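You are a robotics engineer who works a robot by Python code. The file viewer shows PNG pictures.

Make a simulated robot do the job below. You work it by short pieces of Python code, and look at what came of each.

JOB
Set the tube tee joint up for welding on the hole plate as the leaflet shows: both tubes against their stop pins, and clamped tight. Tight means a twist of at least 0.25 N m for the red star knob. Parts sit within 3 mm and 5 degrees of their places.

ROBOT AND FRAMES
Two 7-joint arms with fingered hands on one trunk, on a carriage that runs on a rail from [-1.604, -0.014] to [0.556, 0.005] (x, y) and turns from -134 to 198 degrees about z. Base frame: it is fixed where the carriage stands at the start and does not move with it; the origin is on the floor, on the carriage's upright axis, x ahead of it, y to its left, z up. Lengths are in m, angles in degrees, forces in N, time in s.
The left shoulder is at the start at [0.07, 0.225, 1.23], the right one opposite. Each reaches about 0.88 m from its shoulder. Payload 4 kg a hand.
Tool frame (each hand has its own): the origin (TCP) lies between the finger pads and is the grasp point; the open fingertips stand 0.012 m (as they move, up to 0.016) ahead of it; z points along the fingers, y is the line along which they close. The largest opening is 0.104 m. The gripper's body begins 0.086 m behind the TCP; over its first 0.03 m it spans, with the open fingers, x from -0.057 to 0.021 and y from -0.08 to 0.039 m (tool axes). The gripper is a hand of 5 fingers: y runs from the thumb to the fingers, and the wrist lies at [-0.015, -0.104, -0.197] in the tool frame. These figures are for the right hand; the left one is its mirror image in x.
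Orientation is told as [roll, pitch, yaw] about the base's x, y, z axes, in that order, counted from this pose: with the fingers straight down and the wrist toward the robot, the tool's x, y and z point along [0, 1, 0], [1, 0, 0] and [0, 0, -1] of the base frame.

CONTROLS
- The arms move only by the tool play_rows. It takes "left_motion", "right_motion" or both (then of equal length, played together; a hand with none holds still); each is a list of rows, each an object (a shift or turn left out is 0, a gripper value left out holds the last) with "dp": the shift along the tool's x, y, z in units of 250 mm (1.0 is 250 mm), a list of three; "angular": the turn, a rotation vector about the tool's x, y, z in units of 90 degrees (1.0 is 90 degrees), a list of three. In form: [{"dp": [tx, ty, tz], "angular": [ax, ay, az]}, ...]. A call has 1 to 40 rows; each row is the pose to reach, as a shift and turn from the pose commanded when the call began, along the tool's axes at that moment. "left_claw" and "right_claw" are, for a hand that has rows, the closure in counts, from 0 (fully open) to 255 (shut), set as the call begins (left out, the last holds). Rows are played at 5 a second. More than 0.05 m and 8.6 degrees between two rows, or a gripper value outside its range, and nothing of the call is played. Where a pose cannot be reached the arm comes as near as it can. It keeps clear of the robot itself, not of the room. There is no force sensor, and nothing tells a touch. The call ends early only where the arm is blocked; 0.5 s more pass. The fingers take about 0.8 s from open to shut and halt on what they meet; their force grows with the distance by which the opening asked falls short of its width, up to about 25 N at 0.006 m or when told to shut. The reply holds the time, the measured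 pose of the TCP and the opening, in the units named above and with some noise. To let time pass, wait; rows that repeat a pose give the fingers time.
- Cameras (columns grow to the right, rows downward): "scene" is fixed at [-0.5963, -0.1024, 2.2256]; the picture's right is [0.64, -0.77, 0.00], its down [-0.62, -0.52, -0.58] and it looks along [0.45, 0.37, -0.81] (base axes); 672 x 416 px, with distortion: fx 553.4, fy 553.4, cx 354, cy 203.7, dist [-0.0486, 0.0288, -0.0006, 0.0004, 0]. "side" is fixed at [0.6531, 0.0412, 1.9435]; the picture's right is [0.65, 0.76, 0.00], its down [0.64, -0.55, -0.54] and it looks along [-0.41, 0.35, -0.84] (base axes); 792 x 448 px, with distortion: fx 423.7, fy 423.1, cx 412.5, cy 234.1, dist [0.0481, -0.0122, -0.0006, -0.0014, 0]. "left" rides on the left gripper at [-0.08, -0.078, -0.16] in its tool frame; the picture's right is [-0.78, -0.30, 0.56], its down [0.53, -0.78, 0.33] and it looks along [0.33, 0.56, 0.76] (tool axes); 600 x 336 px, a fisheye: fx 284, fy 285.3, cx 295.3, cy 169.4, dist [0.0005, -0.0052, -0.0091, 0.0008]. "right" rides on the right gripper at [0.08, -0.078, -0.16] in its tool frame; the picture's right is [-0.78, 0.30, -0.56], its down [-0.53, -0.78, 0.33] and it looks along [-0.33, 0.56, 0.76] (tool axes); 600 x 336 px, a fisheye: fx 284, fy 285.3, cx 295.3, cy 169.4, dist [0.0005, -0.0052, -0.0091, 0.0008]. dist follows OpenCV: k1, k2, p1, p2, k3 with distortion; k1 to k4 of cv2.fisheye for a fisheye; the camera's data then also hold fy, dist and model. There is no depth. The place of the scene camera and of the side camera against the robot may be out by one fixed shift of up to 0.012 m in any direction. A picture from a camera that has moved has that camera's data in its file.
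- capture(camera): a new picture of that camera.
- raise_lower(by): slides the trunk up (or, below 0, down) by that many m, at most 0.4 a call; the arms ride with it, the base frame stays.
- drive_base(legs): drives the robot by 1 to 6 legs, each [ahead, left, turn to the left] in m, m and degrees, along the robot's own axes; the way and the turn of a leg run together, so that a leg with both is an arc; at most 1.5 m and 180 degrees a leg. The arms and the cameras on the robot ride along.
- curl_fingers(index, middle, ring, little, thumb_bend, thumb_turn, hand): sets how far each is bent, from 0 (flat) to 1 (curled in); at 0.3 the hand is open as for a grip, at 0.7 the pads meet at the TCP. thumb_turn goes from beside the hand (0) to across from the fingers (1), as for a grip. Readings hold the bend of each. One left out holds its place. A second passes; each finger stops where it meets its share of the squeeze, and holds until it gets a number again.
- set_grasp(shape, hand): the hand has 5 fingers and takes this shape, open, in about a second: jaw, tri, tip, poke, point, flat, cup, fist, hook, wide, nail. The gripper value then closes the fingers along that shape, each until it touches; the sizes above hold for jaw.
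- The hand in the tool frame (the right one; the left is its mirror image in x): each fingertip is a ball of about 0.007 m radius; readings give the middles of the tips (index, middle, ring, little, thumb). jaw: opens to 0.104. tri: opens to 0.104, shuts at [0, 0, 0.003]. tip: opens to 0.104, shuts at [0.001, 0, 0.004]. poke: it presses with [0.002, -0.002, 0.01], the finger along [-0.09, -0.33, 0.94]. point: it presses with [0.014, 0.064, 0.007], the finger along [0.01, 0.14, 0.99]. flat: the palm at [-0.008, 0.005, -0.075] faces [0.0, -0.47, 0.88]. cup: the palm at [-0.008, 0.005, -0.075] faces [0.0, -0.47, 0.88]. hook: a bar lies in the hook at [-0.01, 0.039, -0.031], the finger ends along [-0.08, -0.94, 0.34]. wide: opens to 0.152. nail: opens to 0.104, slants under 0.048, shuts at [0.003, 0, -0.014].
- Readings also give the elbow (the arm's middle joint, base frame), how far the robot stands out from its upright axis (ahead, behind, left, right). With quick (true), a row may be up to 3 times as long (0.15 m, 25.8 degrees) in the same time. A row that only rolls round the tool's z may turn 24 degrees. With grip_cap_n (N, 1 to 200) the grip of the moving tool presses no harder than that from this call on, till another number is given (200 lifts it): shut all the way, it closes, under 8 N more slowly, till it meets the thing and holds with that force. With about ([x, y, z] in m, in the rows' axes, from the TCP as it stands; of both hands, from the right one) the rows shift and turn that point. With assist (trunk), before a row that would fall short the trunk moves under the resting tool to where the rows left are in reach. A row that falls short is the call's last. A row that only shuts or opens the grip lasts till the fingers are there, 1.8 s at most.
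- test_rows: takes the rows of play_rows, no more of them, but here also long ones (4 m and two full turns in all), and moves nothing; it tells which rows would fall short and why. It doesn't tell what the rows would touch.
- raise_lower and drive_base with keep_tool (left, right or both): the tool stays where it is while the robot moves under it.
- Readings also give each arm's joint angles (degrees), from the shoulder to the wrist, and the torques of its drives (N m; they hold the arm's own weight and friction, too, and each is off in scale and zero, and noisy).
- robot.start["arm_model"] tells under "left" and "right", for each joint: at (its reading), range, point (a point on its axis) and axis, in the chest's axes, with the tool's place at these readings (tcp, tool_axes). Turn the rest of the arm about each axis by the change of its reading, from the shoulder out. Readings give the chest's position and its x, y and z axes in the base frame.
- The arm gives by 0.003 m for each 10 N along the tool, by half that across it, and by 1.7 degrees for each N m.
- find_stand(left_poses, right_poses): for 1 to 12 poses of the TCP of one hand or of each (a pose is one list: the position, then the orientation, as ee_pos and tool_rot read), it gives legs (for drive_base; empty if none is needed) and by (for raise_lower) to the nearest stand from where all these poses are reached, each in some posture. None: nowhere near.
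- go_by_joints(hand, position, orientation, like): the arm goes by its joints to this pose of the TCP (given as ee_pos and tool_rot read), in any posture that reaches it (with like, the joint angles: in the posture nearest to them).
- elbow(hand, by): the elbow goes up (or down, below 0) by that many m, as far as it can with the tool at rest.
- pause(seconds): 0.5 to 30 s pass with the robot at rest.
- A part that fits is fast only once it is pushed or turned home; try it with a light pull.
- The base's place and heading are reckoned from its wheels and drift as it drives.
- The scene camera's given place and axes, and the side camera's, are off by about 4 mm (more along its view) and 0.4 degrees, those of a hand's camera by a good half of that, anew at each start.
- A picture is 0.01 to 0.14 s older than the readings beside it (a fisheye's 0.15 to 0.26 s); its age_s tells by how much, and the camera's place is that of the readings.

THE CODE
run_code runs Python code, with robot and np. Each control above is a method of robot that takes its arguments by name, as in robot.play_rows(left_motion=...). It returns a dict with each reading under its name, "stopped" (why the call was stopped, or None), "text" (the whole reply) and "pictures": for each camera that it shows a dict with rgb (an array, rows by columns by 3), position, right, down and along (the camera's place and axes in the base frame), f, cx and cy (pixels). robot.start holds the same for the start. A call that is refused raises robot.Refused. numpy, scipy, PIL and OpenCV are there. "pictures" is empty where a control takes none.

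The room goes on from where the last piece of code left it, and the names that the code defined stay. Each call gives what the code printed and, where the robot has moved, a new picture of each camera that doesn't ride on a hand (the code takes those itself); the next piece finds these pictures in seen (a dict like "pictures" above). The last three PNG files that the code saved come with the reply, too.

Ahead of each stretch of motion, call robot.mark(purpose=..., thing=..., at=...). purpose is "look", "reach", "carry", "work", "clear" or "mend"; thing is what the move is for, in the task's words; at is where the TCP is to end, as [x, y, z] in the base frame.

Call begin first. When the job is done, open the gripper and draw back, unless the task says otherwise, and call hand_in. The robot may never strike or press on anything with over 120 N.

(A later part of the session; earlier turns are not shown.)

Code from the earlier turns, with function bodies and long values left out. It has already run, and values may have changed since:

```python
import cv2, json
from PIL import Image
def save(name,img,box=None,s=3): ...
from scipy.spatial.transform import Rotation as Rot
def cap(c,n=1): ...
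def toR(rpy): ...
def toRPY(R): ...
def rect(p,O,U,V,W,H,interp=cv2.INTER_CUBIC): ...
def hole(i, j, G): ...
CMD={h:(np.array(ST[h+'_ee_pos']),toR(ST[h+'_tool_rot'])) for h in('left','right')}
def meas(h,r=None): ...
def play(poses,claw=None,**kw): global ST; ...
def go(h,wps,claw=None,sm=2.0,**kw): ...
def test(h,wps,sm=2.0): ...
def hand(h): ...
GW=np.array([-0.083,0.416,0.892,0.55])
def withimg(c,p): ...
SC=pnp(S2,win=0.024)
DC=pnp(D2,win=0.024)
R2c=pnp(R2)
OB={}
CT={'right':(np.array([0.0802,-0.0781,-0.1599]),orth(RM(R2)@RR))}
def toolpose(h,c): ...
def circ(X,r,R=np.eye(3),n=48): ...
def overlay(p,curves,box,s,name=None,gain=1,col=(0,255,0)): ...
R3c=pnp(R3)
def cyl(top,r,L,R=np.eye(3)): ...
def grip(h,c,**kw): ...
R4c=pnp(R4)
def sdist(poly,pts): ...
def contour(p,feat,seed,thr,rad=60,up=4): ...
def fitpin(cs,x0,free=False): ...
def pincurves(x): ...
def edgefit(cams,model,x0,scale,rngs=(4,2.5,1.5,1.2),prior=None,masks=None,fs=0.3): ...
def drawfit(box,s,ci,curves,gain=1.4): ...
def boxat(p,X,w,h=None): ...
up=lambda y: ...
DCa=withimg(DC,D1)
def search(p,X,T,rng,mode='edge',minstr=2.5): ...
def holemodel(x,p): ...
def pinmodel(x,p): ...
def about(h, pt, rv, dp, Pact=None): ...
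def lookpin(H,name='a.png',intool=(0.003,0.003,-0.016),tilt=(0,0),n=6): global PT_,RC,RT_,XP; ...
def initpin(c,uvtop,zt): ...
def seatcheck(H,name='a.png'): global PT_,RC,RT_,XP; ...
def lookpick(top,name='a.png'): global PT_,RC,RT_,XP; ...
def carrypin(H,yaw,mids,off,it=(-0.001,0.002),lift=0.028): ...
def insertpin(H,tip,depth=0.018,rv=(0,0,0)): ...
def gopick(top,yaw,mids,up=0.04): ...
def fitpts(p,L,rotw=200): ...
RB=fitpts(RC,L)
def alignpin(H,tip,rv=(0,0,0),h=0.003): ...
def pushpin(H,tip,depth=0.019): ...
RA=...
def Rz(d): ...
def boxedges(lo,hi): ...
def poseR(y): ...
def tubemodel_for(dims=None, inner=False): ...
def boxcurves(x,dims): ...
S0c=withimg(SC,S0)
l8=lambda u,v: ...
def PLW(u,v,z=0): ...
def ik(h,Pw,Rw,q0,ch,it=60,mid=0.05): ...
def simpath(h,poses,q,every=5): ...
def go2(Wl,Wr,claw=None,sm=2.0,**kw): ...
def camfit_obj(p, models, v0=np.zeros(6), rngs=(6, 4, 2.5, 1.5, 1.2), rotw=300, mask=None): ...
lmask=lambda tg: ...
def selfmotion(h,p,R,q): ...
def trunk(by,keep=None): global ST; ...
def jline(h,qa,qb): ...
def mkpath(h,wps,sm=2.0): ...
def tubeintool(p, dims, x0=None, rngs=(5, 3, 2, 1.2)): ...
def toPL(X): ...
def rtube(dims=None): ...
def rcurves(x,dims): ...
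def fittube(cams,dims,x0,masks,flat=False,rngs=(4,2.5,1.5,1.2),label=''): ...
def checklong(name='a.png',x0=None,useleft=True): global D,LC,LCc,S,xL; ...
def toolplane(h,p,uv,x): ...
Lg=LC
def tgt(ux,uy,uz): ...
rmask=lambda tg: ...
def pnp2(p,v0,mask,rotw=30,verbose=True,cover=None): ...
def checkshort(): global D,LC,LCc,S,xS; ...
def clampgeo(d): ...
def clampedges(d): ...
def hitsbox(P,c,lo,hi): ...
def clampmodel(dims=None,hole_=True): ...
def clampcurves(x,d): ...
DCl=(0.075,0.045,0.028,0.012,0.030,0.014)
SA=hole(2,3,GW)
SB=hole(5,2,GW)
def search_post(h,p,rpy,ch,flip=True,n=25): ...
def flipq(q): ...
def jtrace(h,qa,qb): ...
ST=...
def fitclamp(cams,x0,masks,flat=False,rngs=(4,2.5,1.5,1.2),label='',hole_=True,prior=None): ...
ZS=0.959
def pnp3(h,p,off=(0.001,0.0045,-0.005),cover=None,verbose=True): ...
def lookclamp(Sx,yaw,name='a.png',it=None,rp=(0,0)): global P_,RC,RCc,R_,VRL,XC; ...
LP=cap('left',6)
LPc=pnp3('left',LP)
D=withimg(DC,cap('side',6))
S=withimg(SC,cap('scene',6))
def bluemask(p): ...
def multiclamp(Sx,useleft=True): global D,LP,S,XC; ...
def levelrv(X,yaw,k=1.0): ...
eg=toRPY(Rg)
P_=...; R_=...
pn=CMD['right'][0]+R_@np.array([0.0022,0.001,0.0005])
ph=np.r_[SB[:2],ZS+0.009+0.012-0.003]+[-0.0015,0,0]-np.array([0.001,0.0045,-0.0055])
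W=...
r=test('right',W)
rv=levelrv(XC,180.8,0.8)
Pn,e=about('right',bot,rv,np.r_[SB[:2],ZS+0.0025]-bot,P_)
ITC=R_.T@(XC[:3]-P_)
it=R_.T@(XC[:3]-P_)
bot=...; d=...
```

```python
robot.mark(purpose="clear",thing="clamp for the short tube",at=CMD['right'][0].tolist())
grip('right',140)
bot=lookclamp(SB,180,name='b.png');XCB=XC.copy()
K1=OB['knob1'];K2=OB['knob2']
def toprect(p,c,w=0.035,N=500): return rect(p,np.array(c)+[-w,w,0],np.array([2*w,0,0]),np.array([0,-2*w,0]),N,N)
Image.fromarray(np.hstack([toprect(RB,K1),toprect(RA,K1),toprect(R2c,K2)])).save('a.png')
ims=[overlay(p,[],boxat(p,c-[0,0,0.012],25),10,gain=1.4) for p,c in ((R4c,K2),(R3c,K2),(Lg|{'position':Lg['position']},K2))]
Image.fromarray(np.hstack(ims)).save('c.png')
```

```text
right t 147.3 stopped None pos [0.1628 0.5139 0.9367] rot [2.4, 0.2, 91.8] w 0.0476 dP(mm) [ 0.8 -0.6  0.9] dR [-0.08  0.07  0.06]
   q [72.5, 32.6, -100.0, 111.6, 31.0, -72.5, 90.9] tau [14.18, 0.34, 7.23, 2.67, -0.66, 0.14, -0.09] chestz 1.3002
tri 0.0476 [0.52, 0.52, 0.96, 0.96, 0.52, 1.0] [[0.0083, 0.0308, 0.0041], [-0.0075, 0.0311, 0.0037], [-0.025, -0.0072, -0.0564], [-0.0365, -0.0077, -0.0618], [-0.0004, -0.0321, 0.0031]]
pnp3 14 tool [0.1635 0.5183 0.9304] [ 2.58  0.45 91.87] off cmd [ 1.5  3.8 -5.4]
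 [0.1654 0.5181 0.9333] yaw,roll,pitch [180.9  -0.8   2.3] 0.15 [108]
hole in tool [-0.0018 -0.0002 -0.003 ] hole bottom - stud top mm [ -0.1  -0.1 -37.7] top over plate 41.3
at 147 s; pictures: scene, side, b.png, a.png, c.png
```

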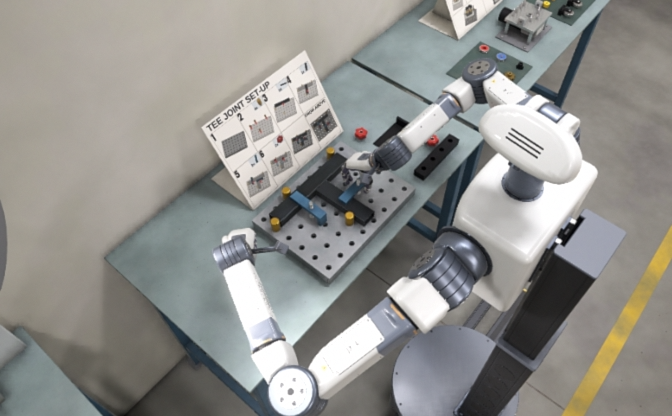

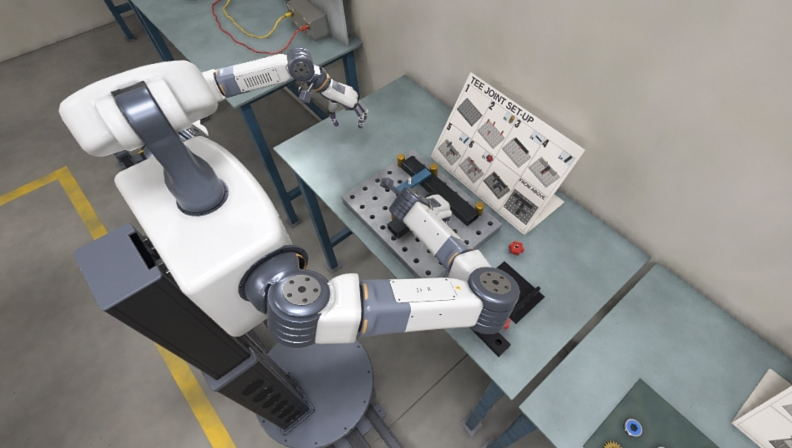

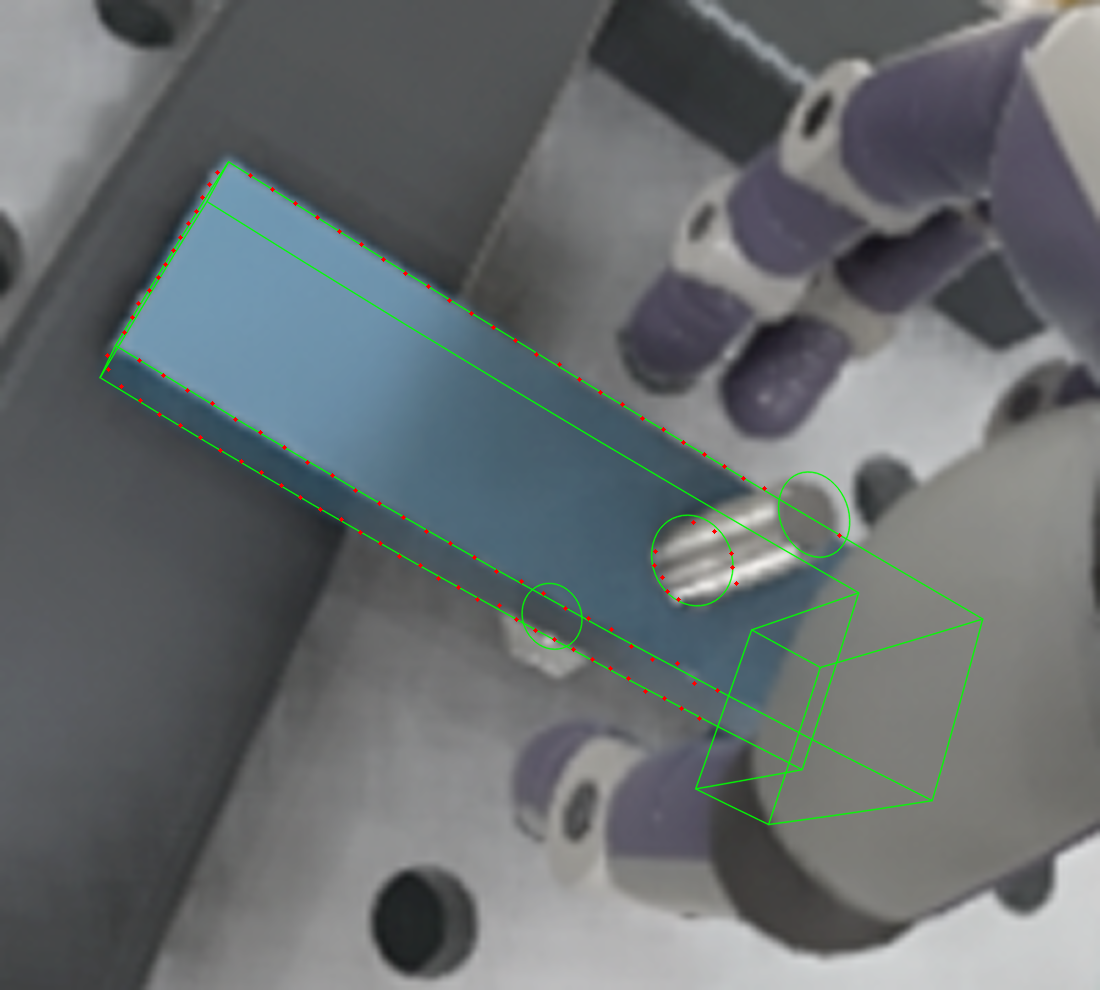

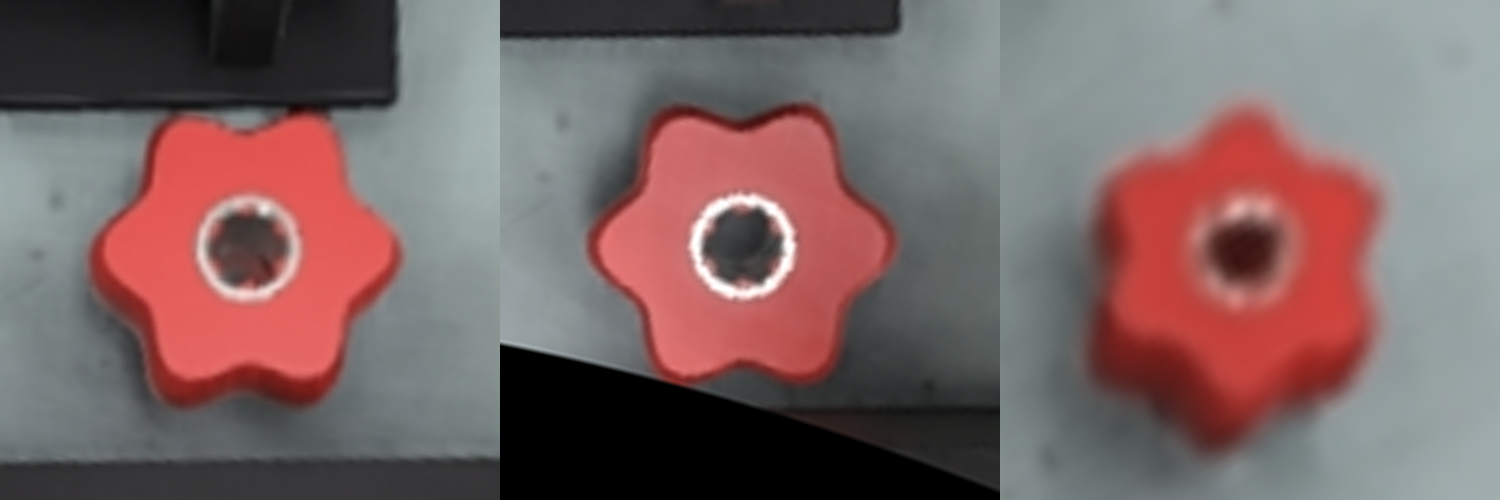

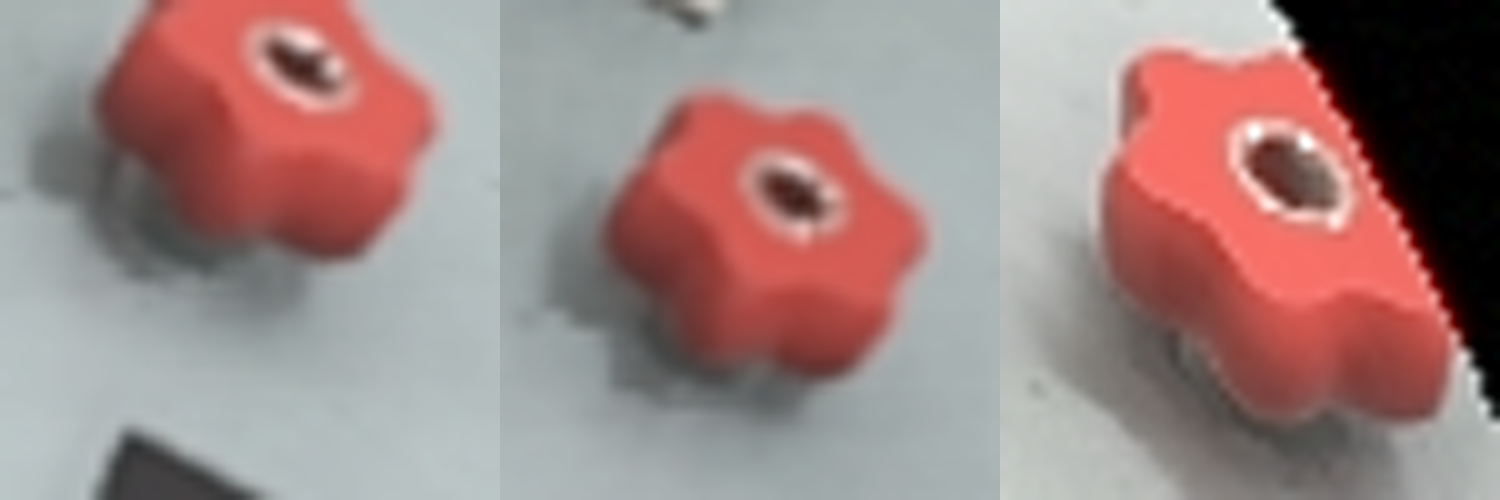

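```python
def knobR(y): return Rot.from_rotvec([y[4],y[5],0]).as_matrix()@Rz(np.degrees(y[3]))
KD=np.array([0.0185,0.0021,0.0002,0.0067,0.015,0.0008])
def starpts(d,A,z,dr=0):
    r=d[0]+dr+d[1]*np.cos(6*A)+d[2]*np.cos(12*A);rp=-6*d[1]*np.sin(6*A)-12*d[2]*np.sin(12*A)
    X=np.c_[r*np.cos(A),r*np.sin(A),0*A+z];T=np.c_[rp*np.cos(A)-r*np.sin(A),rp*np.sin(A)+r*np.cos(A),0*A];return X,T/np.linalg.norm(T,axis=1)[:,None]
def knobmodel(x,p):
    c=knobR(x).T@(p['position']-x[:3]);a0=np.arctan2(c[1],c[0]);el=np.arctan2(c[2],np.hypot(c[0],c[1]))
    fish=p['model']=='fisheye';near=np.linalg.norm(c)<0.3
    A=np.linspace(0,2*np.pi,(72 if near else 42) if fish else 24,endpoint=False)
    if not fish: A=A[np.cos(A-a0)<0.1]
    Ab=a0+np.linspace(-1.1,1.1,26 if fish else 9) if el<np.radians(72) else np.zeros(0)
    Ar=np.linspace(0,2*np.pi,20 if fish else 0,endpoint=False)
    def fn(y):
        d=y[6:12] if len(y)>6 else KD
        X1,T1=starpts(d,A,0);X2,T2=starpts(d,Ab,-d[4],d[5]);X3=np.c_[d[3]*np.cos(Ar),d[3]*np.sin(Ar),0*Ar];T3=np.c_[-np.sin(Ar),np.cos(Ar),0*Ar]
        R=knobR(y);return np.vstack([X1,X2,X3])@R.T+y[:3],np.vstack([T1,T2,T3])@R.T,['edge']*(len(A)+len(Ab))+['ridge']*len(Ar)
    return fn
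KH=0.0285
def knobcurves(x,d=None):
    d=KD if d is None else d;A=np.linspace(0,2*np.pi,97);R=knobR(x)
    return [starpts(d,A,0)[0]@R.T+x[:3],starpts(d,A,-d[4],d[5])[0]@R.T+x[:3],circ(x[:3],d[3],R),circ(x[:3]-KH*R[:,2],0.010,R)]
sck=[.001]*3+[.02]*3+[.001]*6
x1=edgefit([RB,R3c,R2c,DCa,S0c],knobmodel,np.r_[K1,0,0,0,KD],sck,masks=[rmask]*3+[None]*2,prior=lambda y:y[4:6]*3000,rngs=(3,2,1.5,1.2));print(x1,np.degrees(x1[3]),edgefit.med,edgefit.n)
a=drawfit(boxat(RB,K1,40),8,0,knobcurves(x1,x1[6:]),gain=1);b=drawfit(boxat(R3c,K1,32),10,1,knobcurves(x1,x1[6:]),gain=1)
x2=edgefit([R3c,R2c,DCa,S0c],knobmodel,np.r_[K2,np.radians(30),0,0,KD],sck,masks=[rmask]*2+[None]*2,prior=lambda y:y[4:6]*3000,rngs=(3,2,1.5,1.2));print(x2,np.degrees(x2[3]),edgefit.med,edgefit.n)
c=drawfit(boxat(R3c,K2-[0,0,.01],20),16,0,knobcurves(x2,x2[6:]),gain=1)
Image.fromarray(np.hstack([a,b,c])).save('a.png')
```

```text
[ 0.494   0.4757  0.884   0.0137  0.     -0.      0.018   0.0021  0.      0.0066  0.0129  0.0018] 0.7831550650300296 0.17958888148299265 [118, 67, 75, 17, 14]
[ 0.3679  0.6729  0.8839  0.4788 -0.      0.      0.0184  0.0018 -0.      0.0071  0.0143  0.0016] 27.43460331533636 0.19143420792955446 [80, 87, 21, 20]
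at 147 s; pictures: a.png
```

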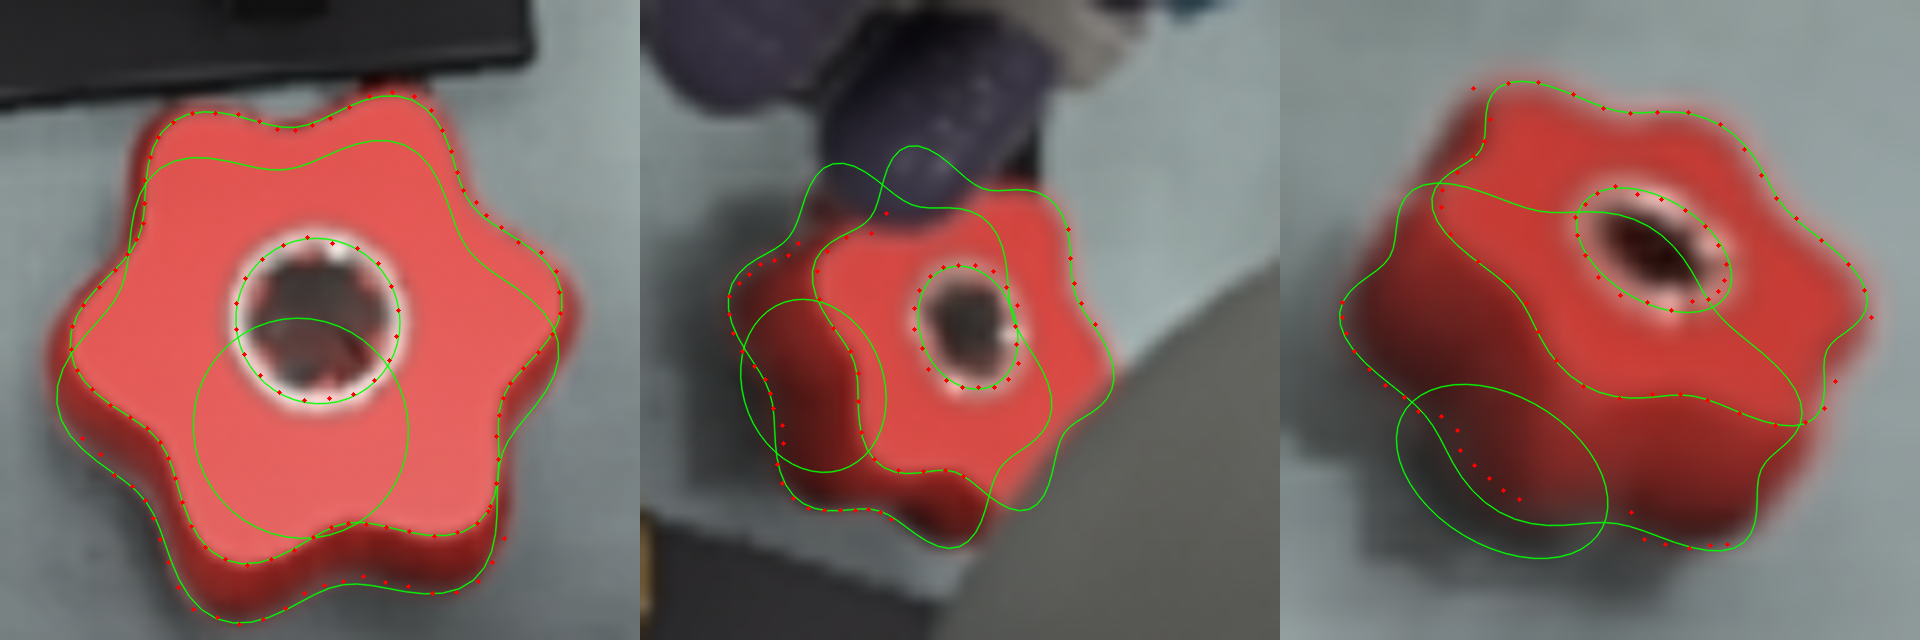

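```python
KD=np.array([0.0181,0.0020,0.0,0.0067,0.0133,0.0017]);XK1=x1[:6].copy();XK2=x2[:6].copy()
off=np.array([0.001,0.0045,-0.005])
g=XK1[:3]+[0,0,-0.0045]-off
p0=CMD['right'][0];e0=toRPY(CMD['right'][1])
W=[(p0+[0,0,0.045],e0,0.022),(p0+[0.02,0,0.08],[0,0,96]),(g+[-0.04,0.003,0.11],[0,0,146]),(g+[0,0,0.07],[0,0,150.8]),(g+[0,0,0.028],None,0.02)]
r=test('right',W)
def redmask(p,k=3):
    f=p['rgb'].astype(float);b=((f[...,0]-f[...,1])/(f.sum(2)/3+10)>0.45)&(f[...,2]>0.55*f[...,1])
    b=cv2.morphologyEx(b.astype(np.uint8),cv2.MORPH_CLOSE,np.ones((17,17) if p['model']=='fisheye' else (5,5),np.uint8));b=cv2.dilate(b,np.ones((k,k),np.uint8))
    return lambda tg:b[np.clip(np.round(tg[:,1]).astype(int),0,b.shape[0]-1),np.clip(np.round(tg[:,0]).astype(int),0,b.shape[1]-1)]>0
def nomcam(h,p,off):
    Pm,Rm=meas(h);q=dict(p);q['position']=(Pm+CMD[h][0])/2+off+Rm@CT[h][0];q['right'],q['down'],q['along']=CT[h][1]@Rm.T;return q
def fitknob(cams,x0,prior=None,rngs=(5,3,2,1.5,1.2),label=''):
    x=edgefit(cams,knobmodel,x0,sck[:6],masks=[redmask(p) for p in cams],rngs=rngs,prior=prior)
    print(label,'knob',x[:3],'phi,tilt',np.degrees(x[3:]).round(1),round(edgefit.med,2),edgefit.n);return x
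if 'every row' in r['text']:
    robot.mark(purpose="reach",thing="first red star knob",at=g.tolist())
    go('right',W)
    RC=cap('right',6);RCc=pnp3('right',RC,off);P_,R_=toolpose('right',RCc)
    x=fitknob([RCc],XK1,prior=lambda y:np.r_[y[4:6]*3000,(y[2]-0.884)*1000]);print('in tool',R_.T@(x[:3]-P_))
    a=drawfit(boxat(RCc,x[:3],50),8,0,knobcurves(x),gain=1);Image.fromarray(a).save('a.png');save('b.png',RC['rgb'],None,2)
```

```text
16 rows: every row is in reach
right fingertips at the last pose, as now bent (base frame): [[0.462, 0.479, 0.909], [0.47, 0.493, 0.909], [0.512, 0.49, 0.969], [0.518, 0.5, 0.975], [0.521, 0.456, 0.91]]
right t 151.4 stopped None pos [0.4936 0.4709 0.9133] rot [0.0, 0.1, 150.8] w 0.0476 dP(mm) [ 0.6 -0.3  0.8] dR [-0.05 -0.09  0.  ]
   q [75.8, 76.1, -105.9, 91.6, 126.1, -39.8, -71.6] tau [9.5, 2.9, 7.19, 1.15, 0.48, 0.32, -0.05] chestz 1.3004
pnp3 6 tool [0.4932 0.4749 0.9072] [  0.01   0.2  150.76] off cmd [ 0.2  3.7 -5.3]
 knob [0.4939 0.4759 0.8824] phi,tilt [0.9 0.  0. ] 0.18 [104]
in tool [-0.0012 -0.      0.0248]
at 151 s; pictures: scene, side, a.png, b.png
```

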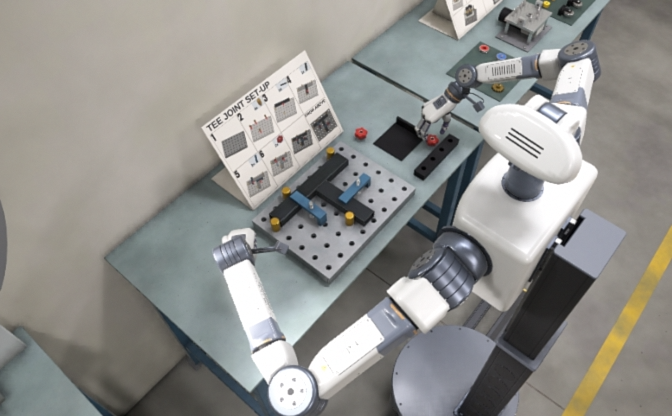

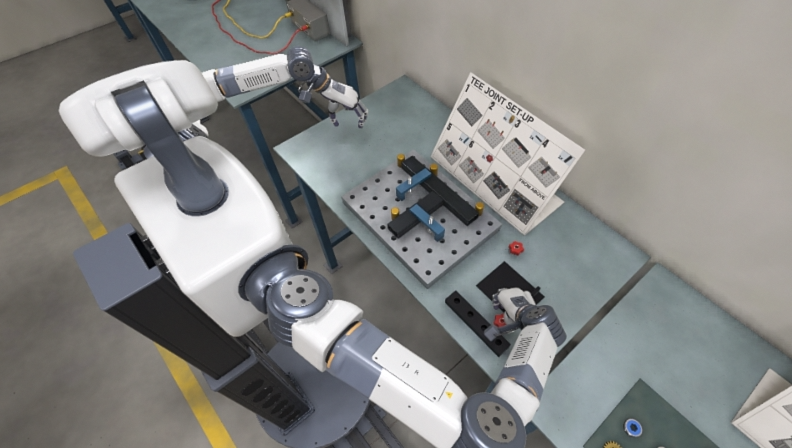

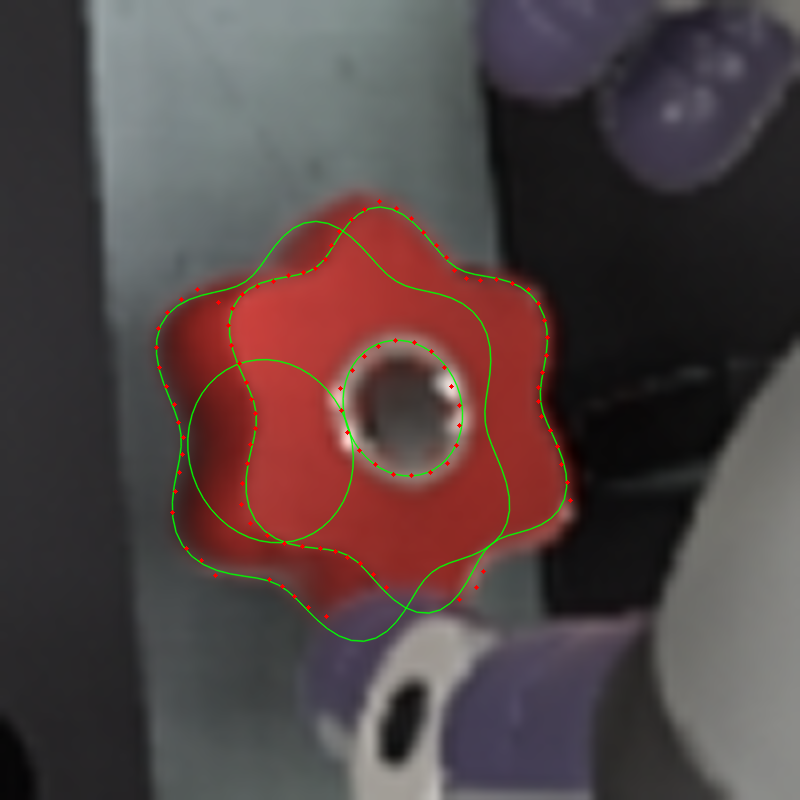

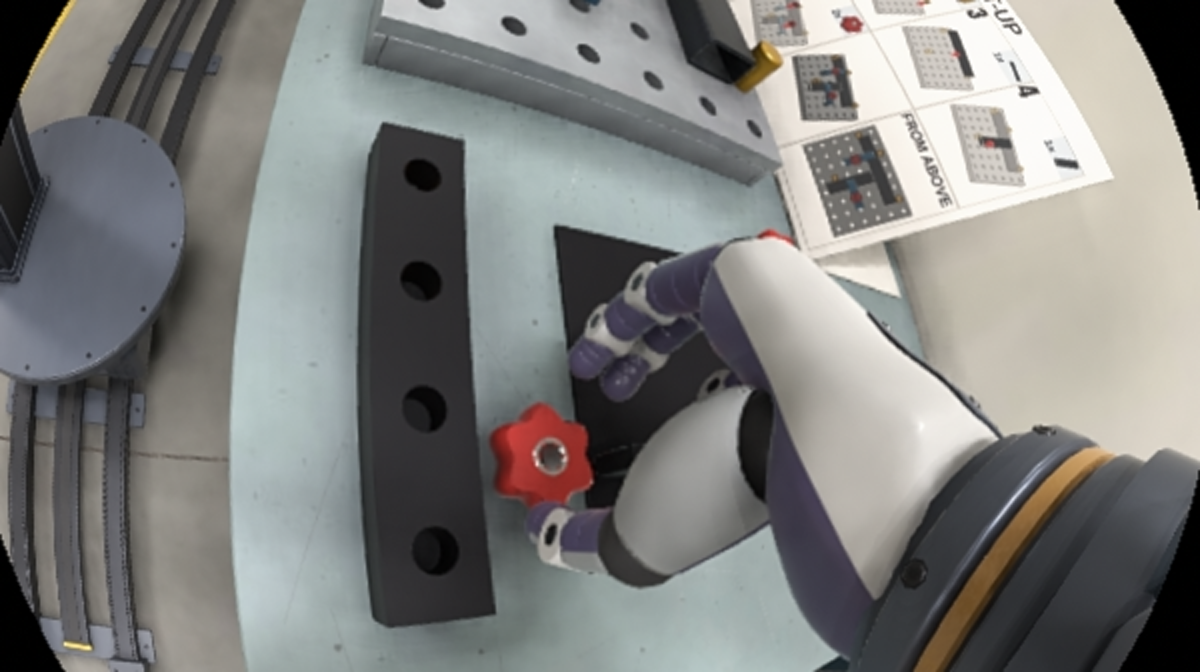

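```python
pn=CMD['right'][0]+R_@np.array([-0.001,-0.0005,0.0285])
go('right',[(pn,None,0.012)],sm=1.5)
play({'right':[CMD['right']]*3},{'right':181});hand('right')
def knobintool(p,x0=None,zprior=None,name='a.png',rngs=(5,3,2,1.5,1.2)):
    Rr=toR([0,0,90]);q=dict(p);q['position']=Rr@CT['right'][0];q['right'],q['down'],q['along']=CT['right'][1]@Rr.T
    x=fitknob([q],np.array([0,0,0.005,0,0,0.]) if x0 is None else x0,prior=None if zprior is None else (lambda y:np.r_[(y[2]-zprior)*500]),label='rel. hand (yaw-90 frame)',rngs=rngs)
    Image.fromarray(drawfit((235,165,345,275),8,0,knobcurves(x),gain=1.2)).save(name);return x
RC=cap('right',6);xk=knobintool(RC)
```

```text
right t 152.5 stopped None pos [0.4933 0.4715 0.8824] rot [0.0, 0.1, 150.8] w 0.0476 dP(mm) [-0.8 -0.3 -1.6] dR [-0.05 -0.09  0.  ]
   q [71.2, 73.5, -105.1, 88.2, 129.1, -37.3, -76.0] tau [10.12, 3.94, 6.62, 1.09, 0.49, 0.35, -0.14] chestz 1.3004
right t 154.3 stopped None pos [0.4932 0.4714 0.8826] rot [0.0, 0.1, 150.8] w 0.0335 dP(mm) [-0.9 -0.4 -1.4] dR [-0.05 -0.09  0.  ]
   q [71.2, 73.5, -105.2, 88.2, 129.1, -37.2, -76.0] tau [10.26, 3.91, 6.87, 1.2, 0.52, 0.28, -0.09] chestz 1.3004
tri 0.0335 [0.57, 0.56, 1.0, 1.0, 0.56, 1.0] [[0.0093, 0.024, 0.0037], [-0.0091, 0.0253, 0.0038], [-0.0245, -0.0065, -0.0637], [-0.036, -0.0064, -0.0687], [-0.0002, -0.0245, 0.0032]]
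rel. hand (yaw-90 frame) knob [0.0007 0.0018 0.0042] phi,tilt [ 0.8  0.  -0.3] 0.2 [105]
at 154 s; pictures: scene, side, a.png
```

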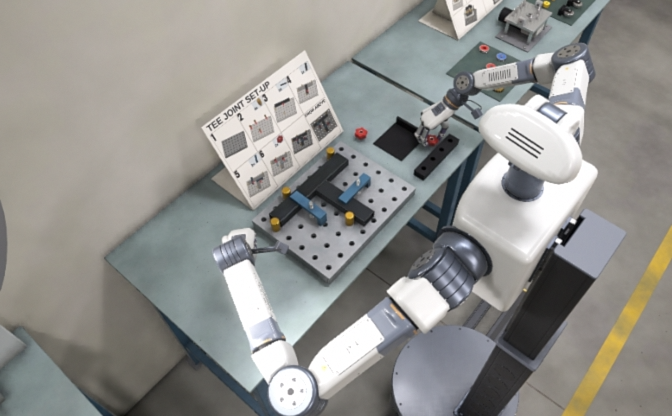

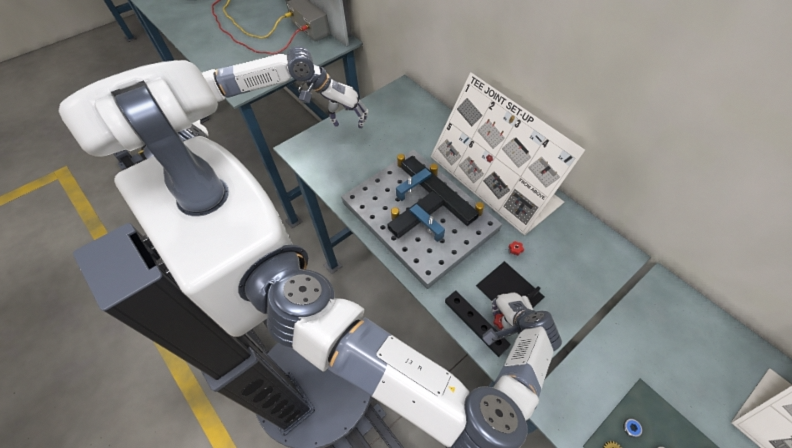

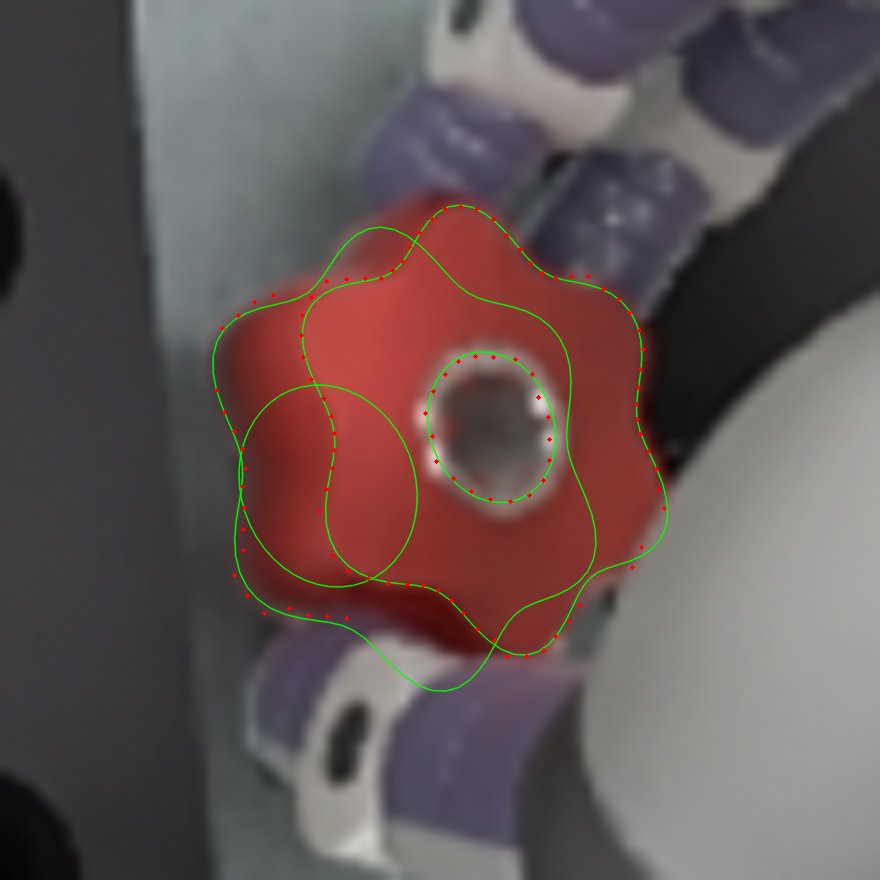

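```python
KD[0]=0.0179
YS=205
off=np.array([0.0003,0.0048,-0.0055])
ph=np.r_[SA[:2],ZS+0.008+KH-0.006]-toR([0,0,YS])@np.array([0,0.001,0])-off
pn=CMD['right'][0]
W=[(pn+[0,0,0.03],[0,0,150.8],0.016),(pn+[-0.02,0.005,0.13],[0,0,155]),([0.07,0.56,1.04],[0,0,YS-4]),(ph+[0,0,0.03],[0,0,YS],0.03),(ph,None,0.015)]
r=test('right',W+[(ph+[0,0,-0.02],[0,0,YS]),(None,[0,0,35],0.04,20)])
Wl=[([-0.235,0.52,1.035],[0,-13,38],0.003,1.2)]
def lookknob(Sx,name='a.png',phi=None,useleft=True,it=None,fixed=True,tilt=(0,0)):
    global RC,RCc,P_,R_,XK,LP,S,D
    RC=cap('right',6);RCc=pnp3('right',RC,off);P_,R_=toolpose('right',RCc)
    if phi is None: phi=toRPY(R_)[2]-90+PHI
    x0=np.r_[P_+R_@(ITK if it is None else it),np.radians([phi,*tilt])]
    XK=fitknob([RCc],x0,label='hand');ims=[drawfit((235,165,345,275),6,0,knobcurves(XK)+cyl(np.r_[Sx[:2],ZS],0.005,0.025),gain=1.2)]
    cams=[RCc]
    if useleft: LP=withimg(LPc,cap('left',6));cams.append(LP)
    if fixed: S=withimg(SC,cap('scene',6));D=withimg(DC,cap('side',6));cams+=[S,D]
    if len(cams)>1:
        XK=fitknob(cams,XK,rngs=(2.5,1.5,1.2),label='multi')
        ims.append(drawfit(boxat(cams[1],XK[:3]-[0,0,.02],33 if useleft else 22),10 if useleft else 15,1,knobcurves(XK)+cyl(np.r_[Sx[:2],ZS],0.005,0.025),gain=1.2))
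    bot=XK[:3]-knobR(XK)[:,2]*KH
    print('in tool',R_.T@(XK[:3]-P_),'hub bottom - stud top mm',((bot-np.r_[Sx[:2],ZS])*1000).round(1),'top over plate',round((XK[2]-GW[2])*1000,1))
    Image.fromarray(np.hstack(ims)).save(name);return bot
PHI=0.8;ITK=np.array([0,0.001,-0.006])
if 'every row' in r['text']:
    robot.mark(purpose="carry",thing="first red star knob",at=(ph-[0,0,0.012]).tolist())
    go2(Wl,W,sm=2.5);hand('right')
    LPc=pnp3('left',cap('left',6),(0.003,0.003,-0.007))
    bot=lookknob(SA)
```

```text
29 rows: every row is in reach
right fingertips at the last pose, as now bent (base frame): [[0.031, 0.584, 0.971], [0.042, 0.57, 0.971], [0.025, 0.538, 1.039], [0.031, 0.529, 1.044], [-0.004, 0.548, 0.972]]
left t 158.6 stopped None pos [-0.2352  0.5201  1.0358] rot [0.2, -12.9, 38.2] w 0.0595 dP(mm) [-0.2  0.1  0.8] dR [0.09 0.2  0.24]
   q [18.8, 71.4, -21.4, 102.0, 104.3, -51.8, -43.8] tau [10.0, 11.6, 6.11, 2.03, 0.48, 0.48, 0.05] chestz 1.3018
right t 158.6 stopped None pos [0.0174 0.5641 0.9958] rot [-0.2, 0.3, -155.3] w 0.034 dP(mm) [1.2 1.5 0.8] dR [ 0.31 -0.19 -0.3 ]
   q [81.5, 4.7, -95.6, 55.4, 122.5, -66.4, -74.7] tau [18.6, -1.33, 7.51, 1.22, 0.73, 0.36, -0.17] chestz 1.3018
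tri 0.034 [0.57, 0.57, 1.0, 1.0, 0.55, 1.0] [[0.0093, 0.024, 0.0037], [-0.0085, 0.0252, 0.0038], [-0.0249, -0.0049, -0.0662], [-0.0371, -0.0057, -0.0706], [0.001, -0.0255, 0.0035]]
pnp3 18 tool [-0.2349  0.5223  1.0308] [ -0.13 -12.57  38.12] off cmd [ 0.1  2.3 -4.2]
pnp3 14 tool [0.0168 0.5673 0.9929] [  -0.05    0.42 -155.33] off cmd [ 0.7  4.8 -2.1]
hand knob [0.0169 0.5667 0.9996] phi,tilt [-244.9    0.8   -0.6] 0.23 [101]
multi knob [0.0166 0.5668 0.9991] phi,tilt [-244.7    0.4   -0.2] 0.33 [102, 20, 5, 20]
in tool [ 0.0004  0.0004 -0.0062] hub bottom - stud top mm [ 1.1  0.1 11.6] top over plate 107.1
at 159 s; pictures: scene, side, a.png
```

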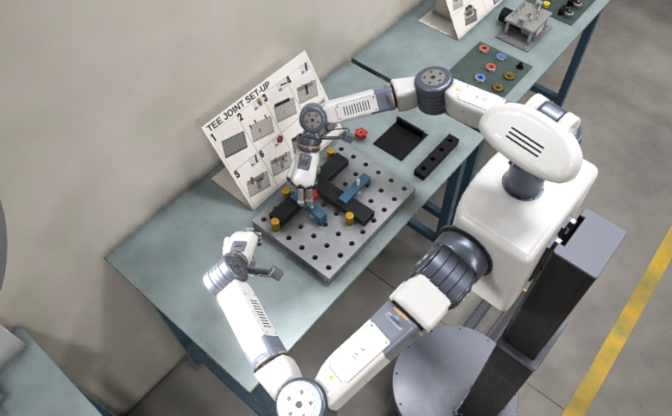

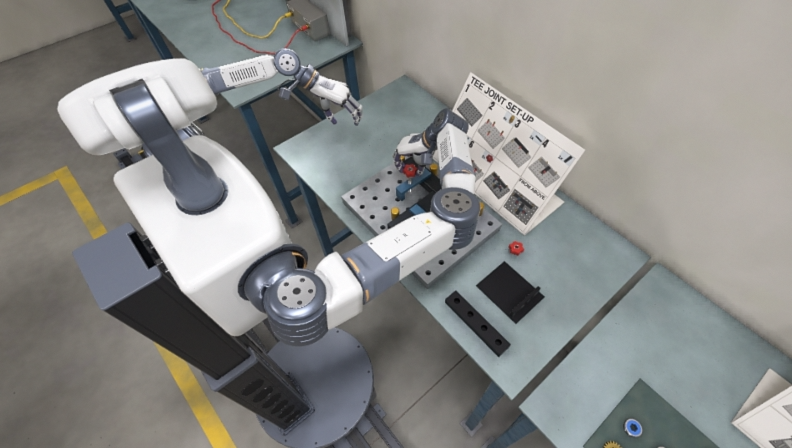

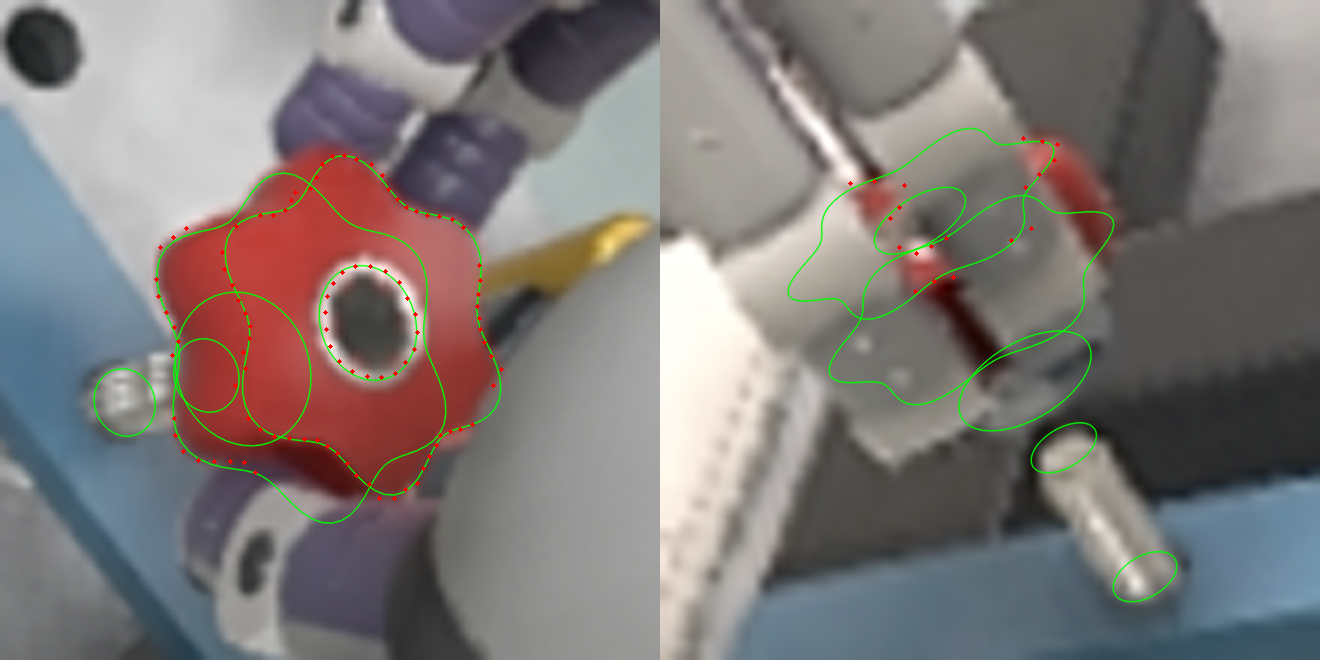

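```python
ITK=R_.T@(XK[:3]-P_)
go('right',[(CMD['right'][0]+np.r_[SA[:2],ZS+0.0025]-bot,None,0.004)],sm=1)
bot=lookknob(SA,name='b.png');d=np.r_[SA[:2]-bot[:2],0]
if np.linalg.norm(d)<0.0015:
    dz=ZS-bot[2]
    go('right',[(CMD['right'][0]+d+[0,0,dz+0.001],None,0.0015),(CMD['right'][0]+d+[0,0,dz-0.004],None,0.002)],sm=1);hand('right')
    bot=lookknob(SA)
```

```text
right t 159.9 stopped None pos [0.0159 0.564  0.9862] rot [-0.1, 0.2, -154.9] w 0.034 dP(mm) [0.8 1.5 0.3] dR [ 0.18 -0.14  0.1 ]
   q [80.4, 4.0, -95.5, 53.9, 122.1, -66.6, -76.0] tau [18.89, -0.44, 7.04, 1.37, 0.73, 0.35, -0.14] chestz 1.3018
pnp3 14 tool [0.016  0.5679 0.9813] [  -0.05    0.38 -154.94] off cmd [ 1.   5.4 -4.6]
hand knob [0.0168 0.567  0.9891] phi,tilt [-244.8    0.5   -1.5] 0.25 [97]
multi knob [0.0157 0.5674 0.9874] phi,tilt [-244.8    0.6   -0.3] 0.27 [100, 21, 6, 20]
in tool [ 0.0003  0.0004 -0.0061] hub bottom - stud top mm [ 0.3  0.8 -0.1] top over plate 95.4
right t 161.1 stopped None pos [0.0145 0.563  0.9845] rot [-0.1, 0.2, -154.9] w 0.0344 dP(mm) [-0.2  1.3  2.5] dR [ 0.18 -0.14  0.1 ]
   q [80.2, 3.6, -95.5, 53.6, 121.9, -66.5, -76.0] tau [17.09, -1.55, 6.24, 1.32, 0.62, 0.37, -0.14] chestz 1.3018
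tri 0.0344 [0.57, 0.57, 1.0, 1.0, 0.55, 1.0] [[0.0093, 0.024, 0.0037], [-0.0085, 0.0252, 0.0038], [-0.0249, -0.0049, -0.0662], [-0.0371, -0.0057, -0.0706], [0.001, -0.0255, 0.0035]]
pnp3 14 tool [0.0137 0.5672 0.979 ] [  -0.07    0.38 -154.95] off cmd [-1.   5.4 -3. ]
hand knob [0.0141 0.5665 0.9863] phi,tilt [-244.9   -0.2   -1.2] 0.3 [101]
multi knob [0.0133 0.5667 0.985 ] phi,tilt [-244.6    0.2   -0.3] 0.21 [103, 23, 7, 21]
in tool [ 0.0002  0.0005 -0.006 ] hub bottom - stud top mm [-2.2 -0.1 -2.5] top over plate 93.0
at 161 s; pictures: scene, side, b.png, a.png
```

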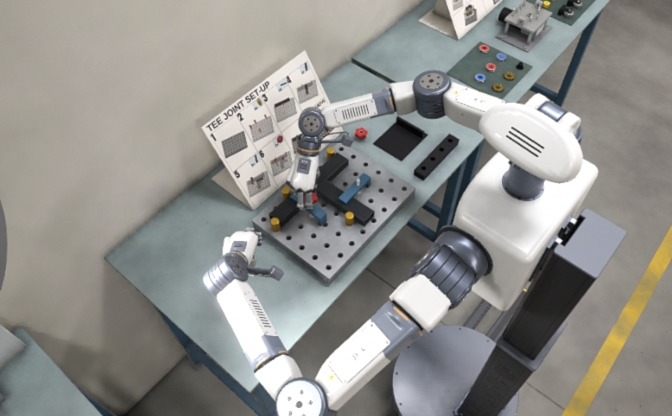

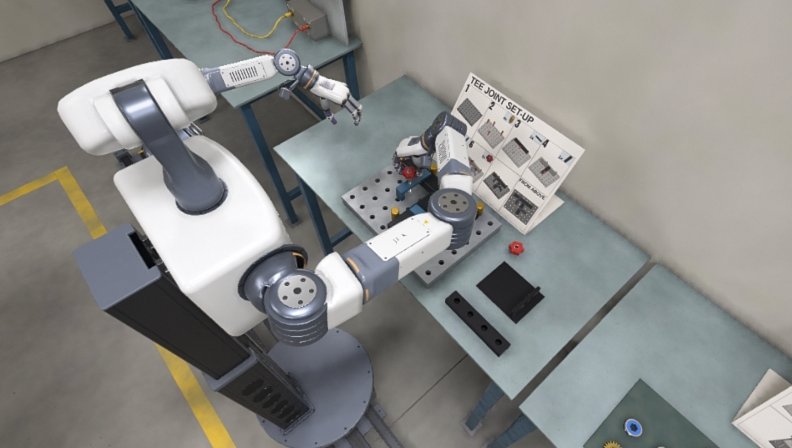

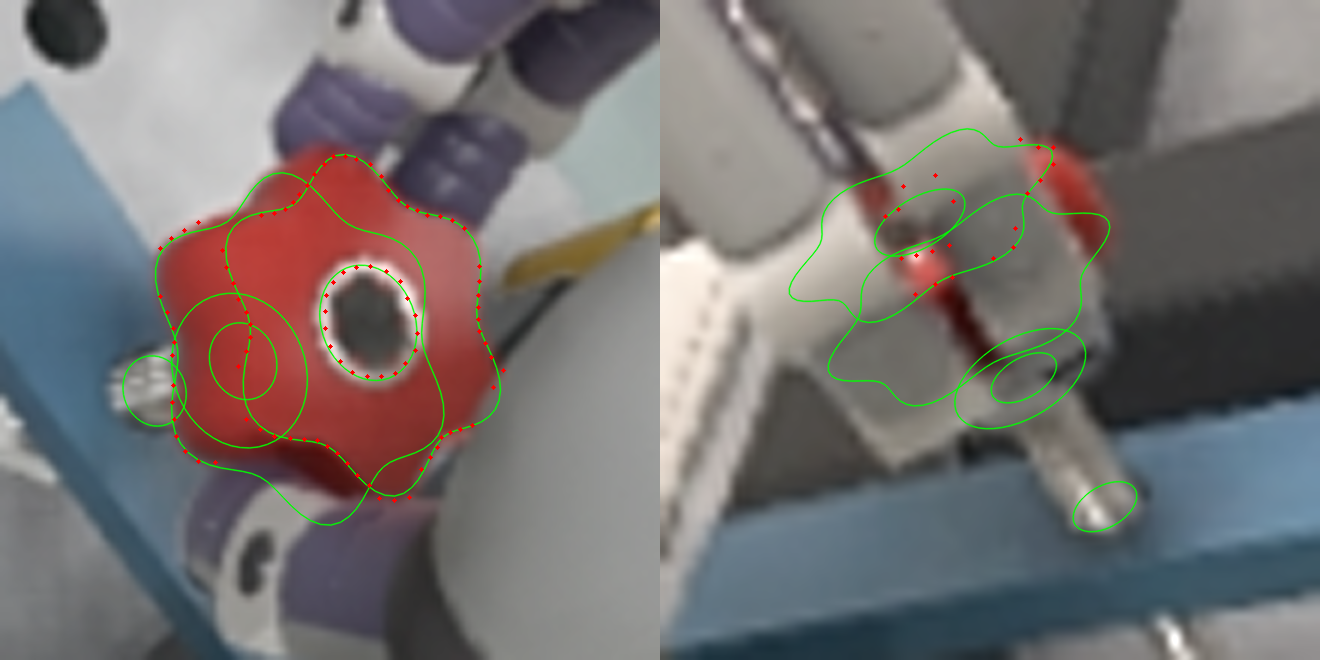

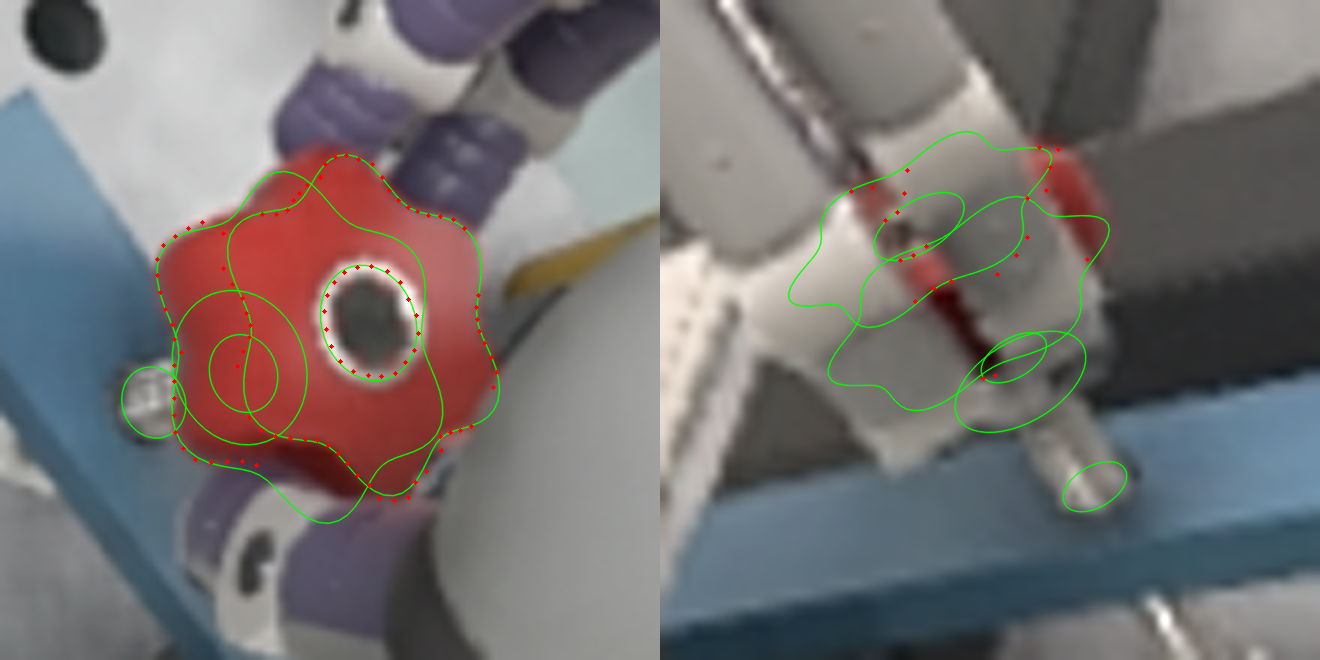

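```python
RC=cap('right',16);RCc=pnp3('right',RC,off);P_,R_=toolpose('right',RCc)
LP=withimg(LPc,cap('left',16));D=withimg(DC,cap('side',16));S=withimg(SC,cap('scene',16))
x=fitknob([RCc],XK,label='hand');x=fitknob([RCc,D],XK,rngs=(2,1.5,1.2),label='hand+side');print((x[:2]-SA[:2])*1000)
xc=np.r_[SA[:2],XK[2:]]
a=overlay(LP,[],boxat(LP,np.r_[SA[:2],ZS+0.005],25),16,gain=1.2);b=overlay(LP,cyl(np.r_[SA[:2],ZS],0.005,0.025)+[circ(np.r_[SA[:2],ZS],0.011)],boxat(LP,np.r_[SA[:2],ZS+0.005],25),16,gain=1.2)
Image.fromarray(np.hstack([a,b])).save('a.png')
a=overlay(D,knobcurves(x)[:3]+cyl(np.r_[SA[:2],ZS],0.005,0.025),boxat(D,np.r_[SA[:2],ZS+0.015],16),25,gain=1.2);b=overlay(S,knobcurves(x)[:3],boxat(S,np.r_[SA[:2],ZS+0.015],16),25,gain=1.2)
Image.fromarray(np.hstack([a,b])).save('b.png')
overlay(RCc,cyl(np.r_[SA[:2],ZS],0.005,0.025)+[circ(hole(*k,GW),0.0082) for k in RCc['used']],(0,0,360,336),4,'c.png')
```

```text
pnp3 14 tool [0.0137 0.5672 0.979 ] [  -0.07    0.38 -154.95] off cmd [-1.1  5.5 -3. ]
hand knob [0.014  0.5665 0.9861] phi,tilt [-245.     0.1   -0.7] 0.3 [102]
hand+side knob [0.014  0.5665 0.9861] phi,tilt [-245.1    0.3   -0.7] 0.25 [102, 19]
[-1.5743 -0.4709]
at 161 s; pictures: a.png, b.png, c.png
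```

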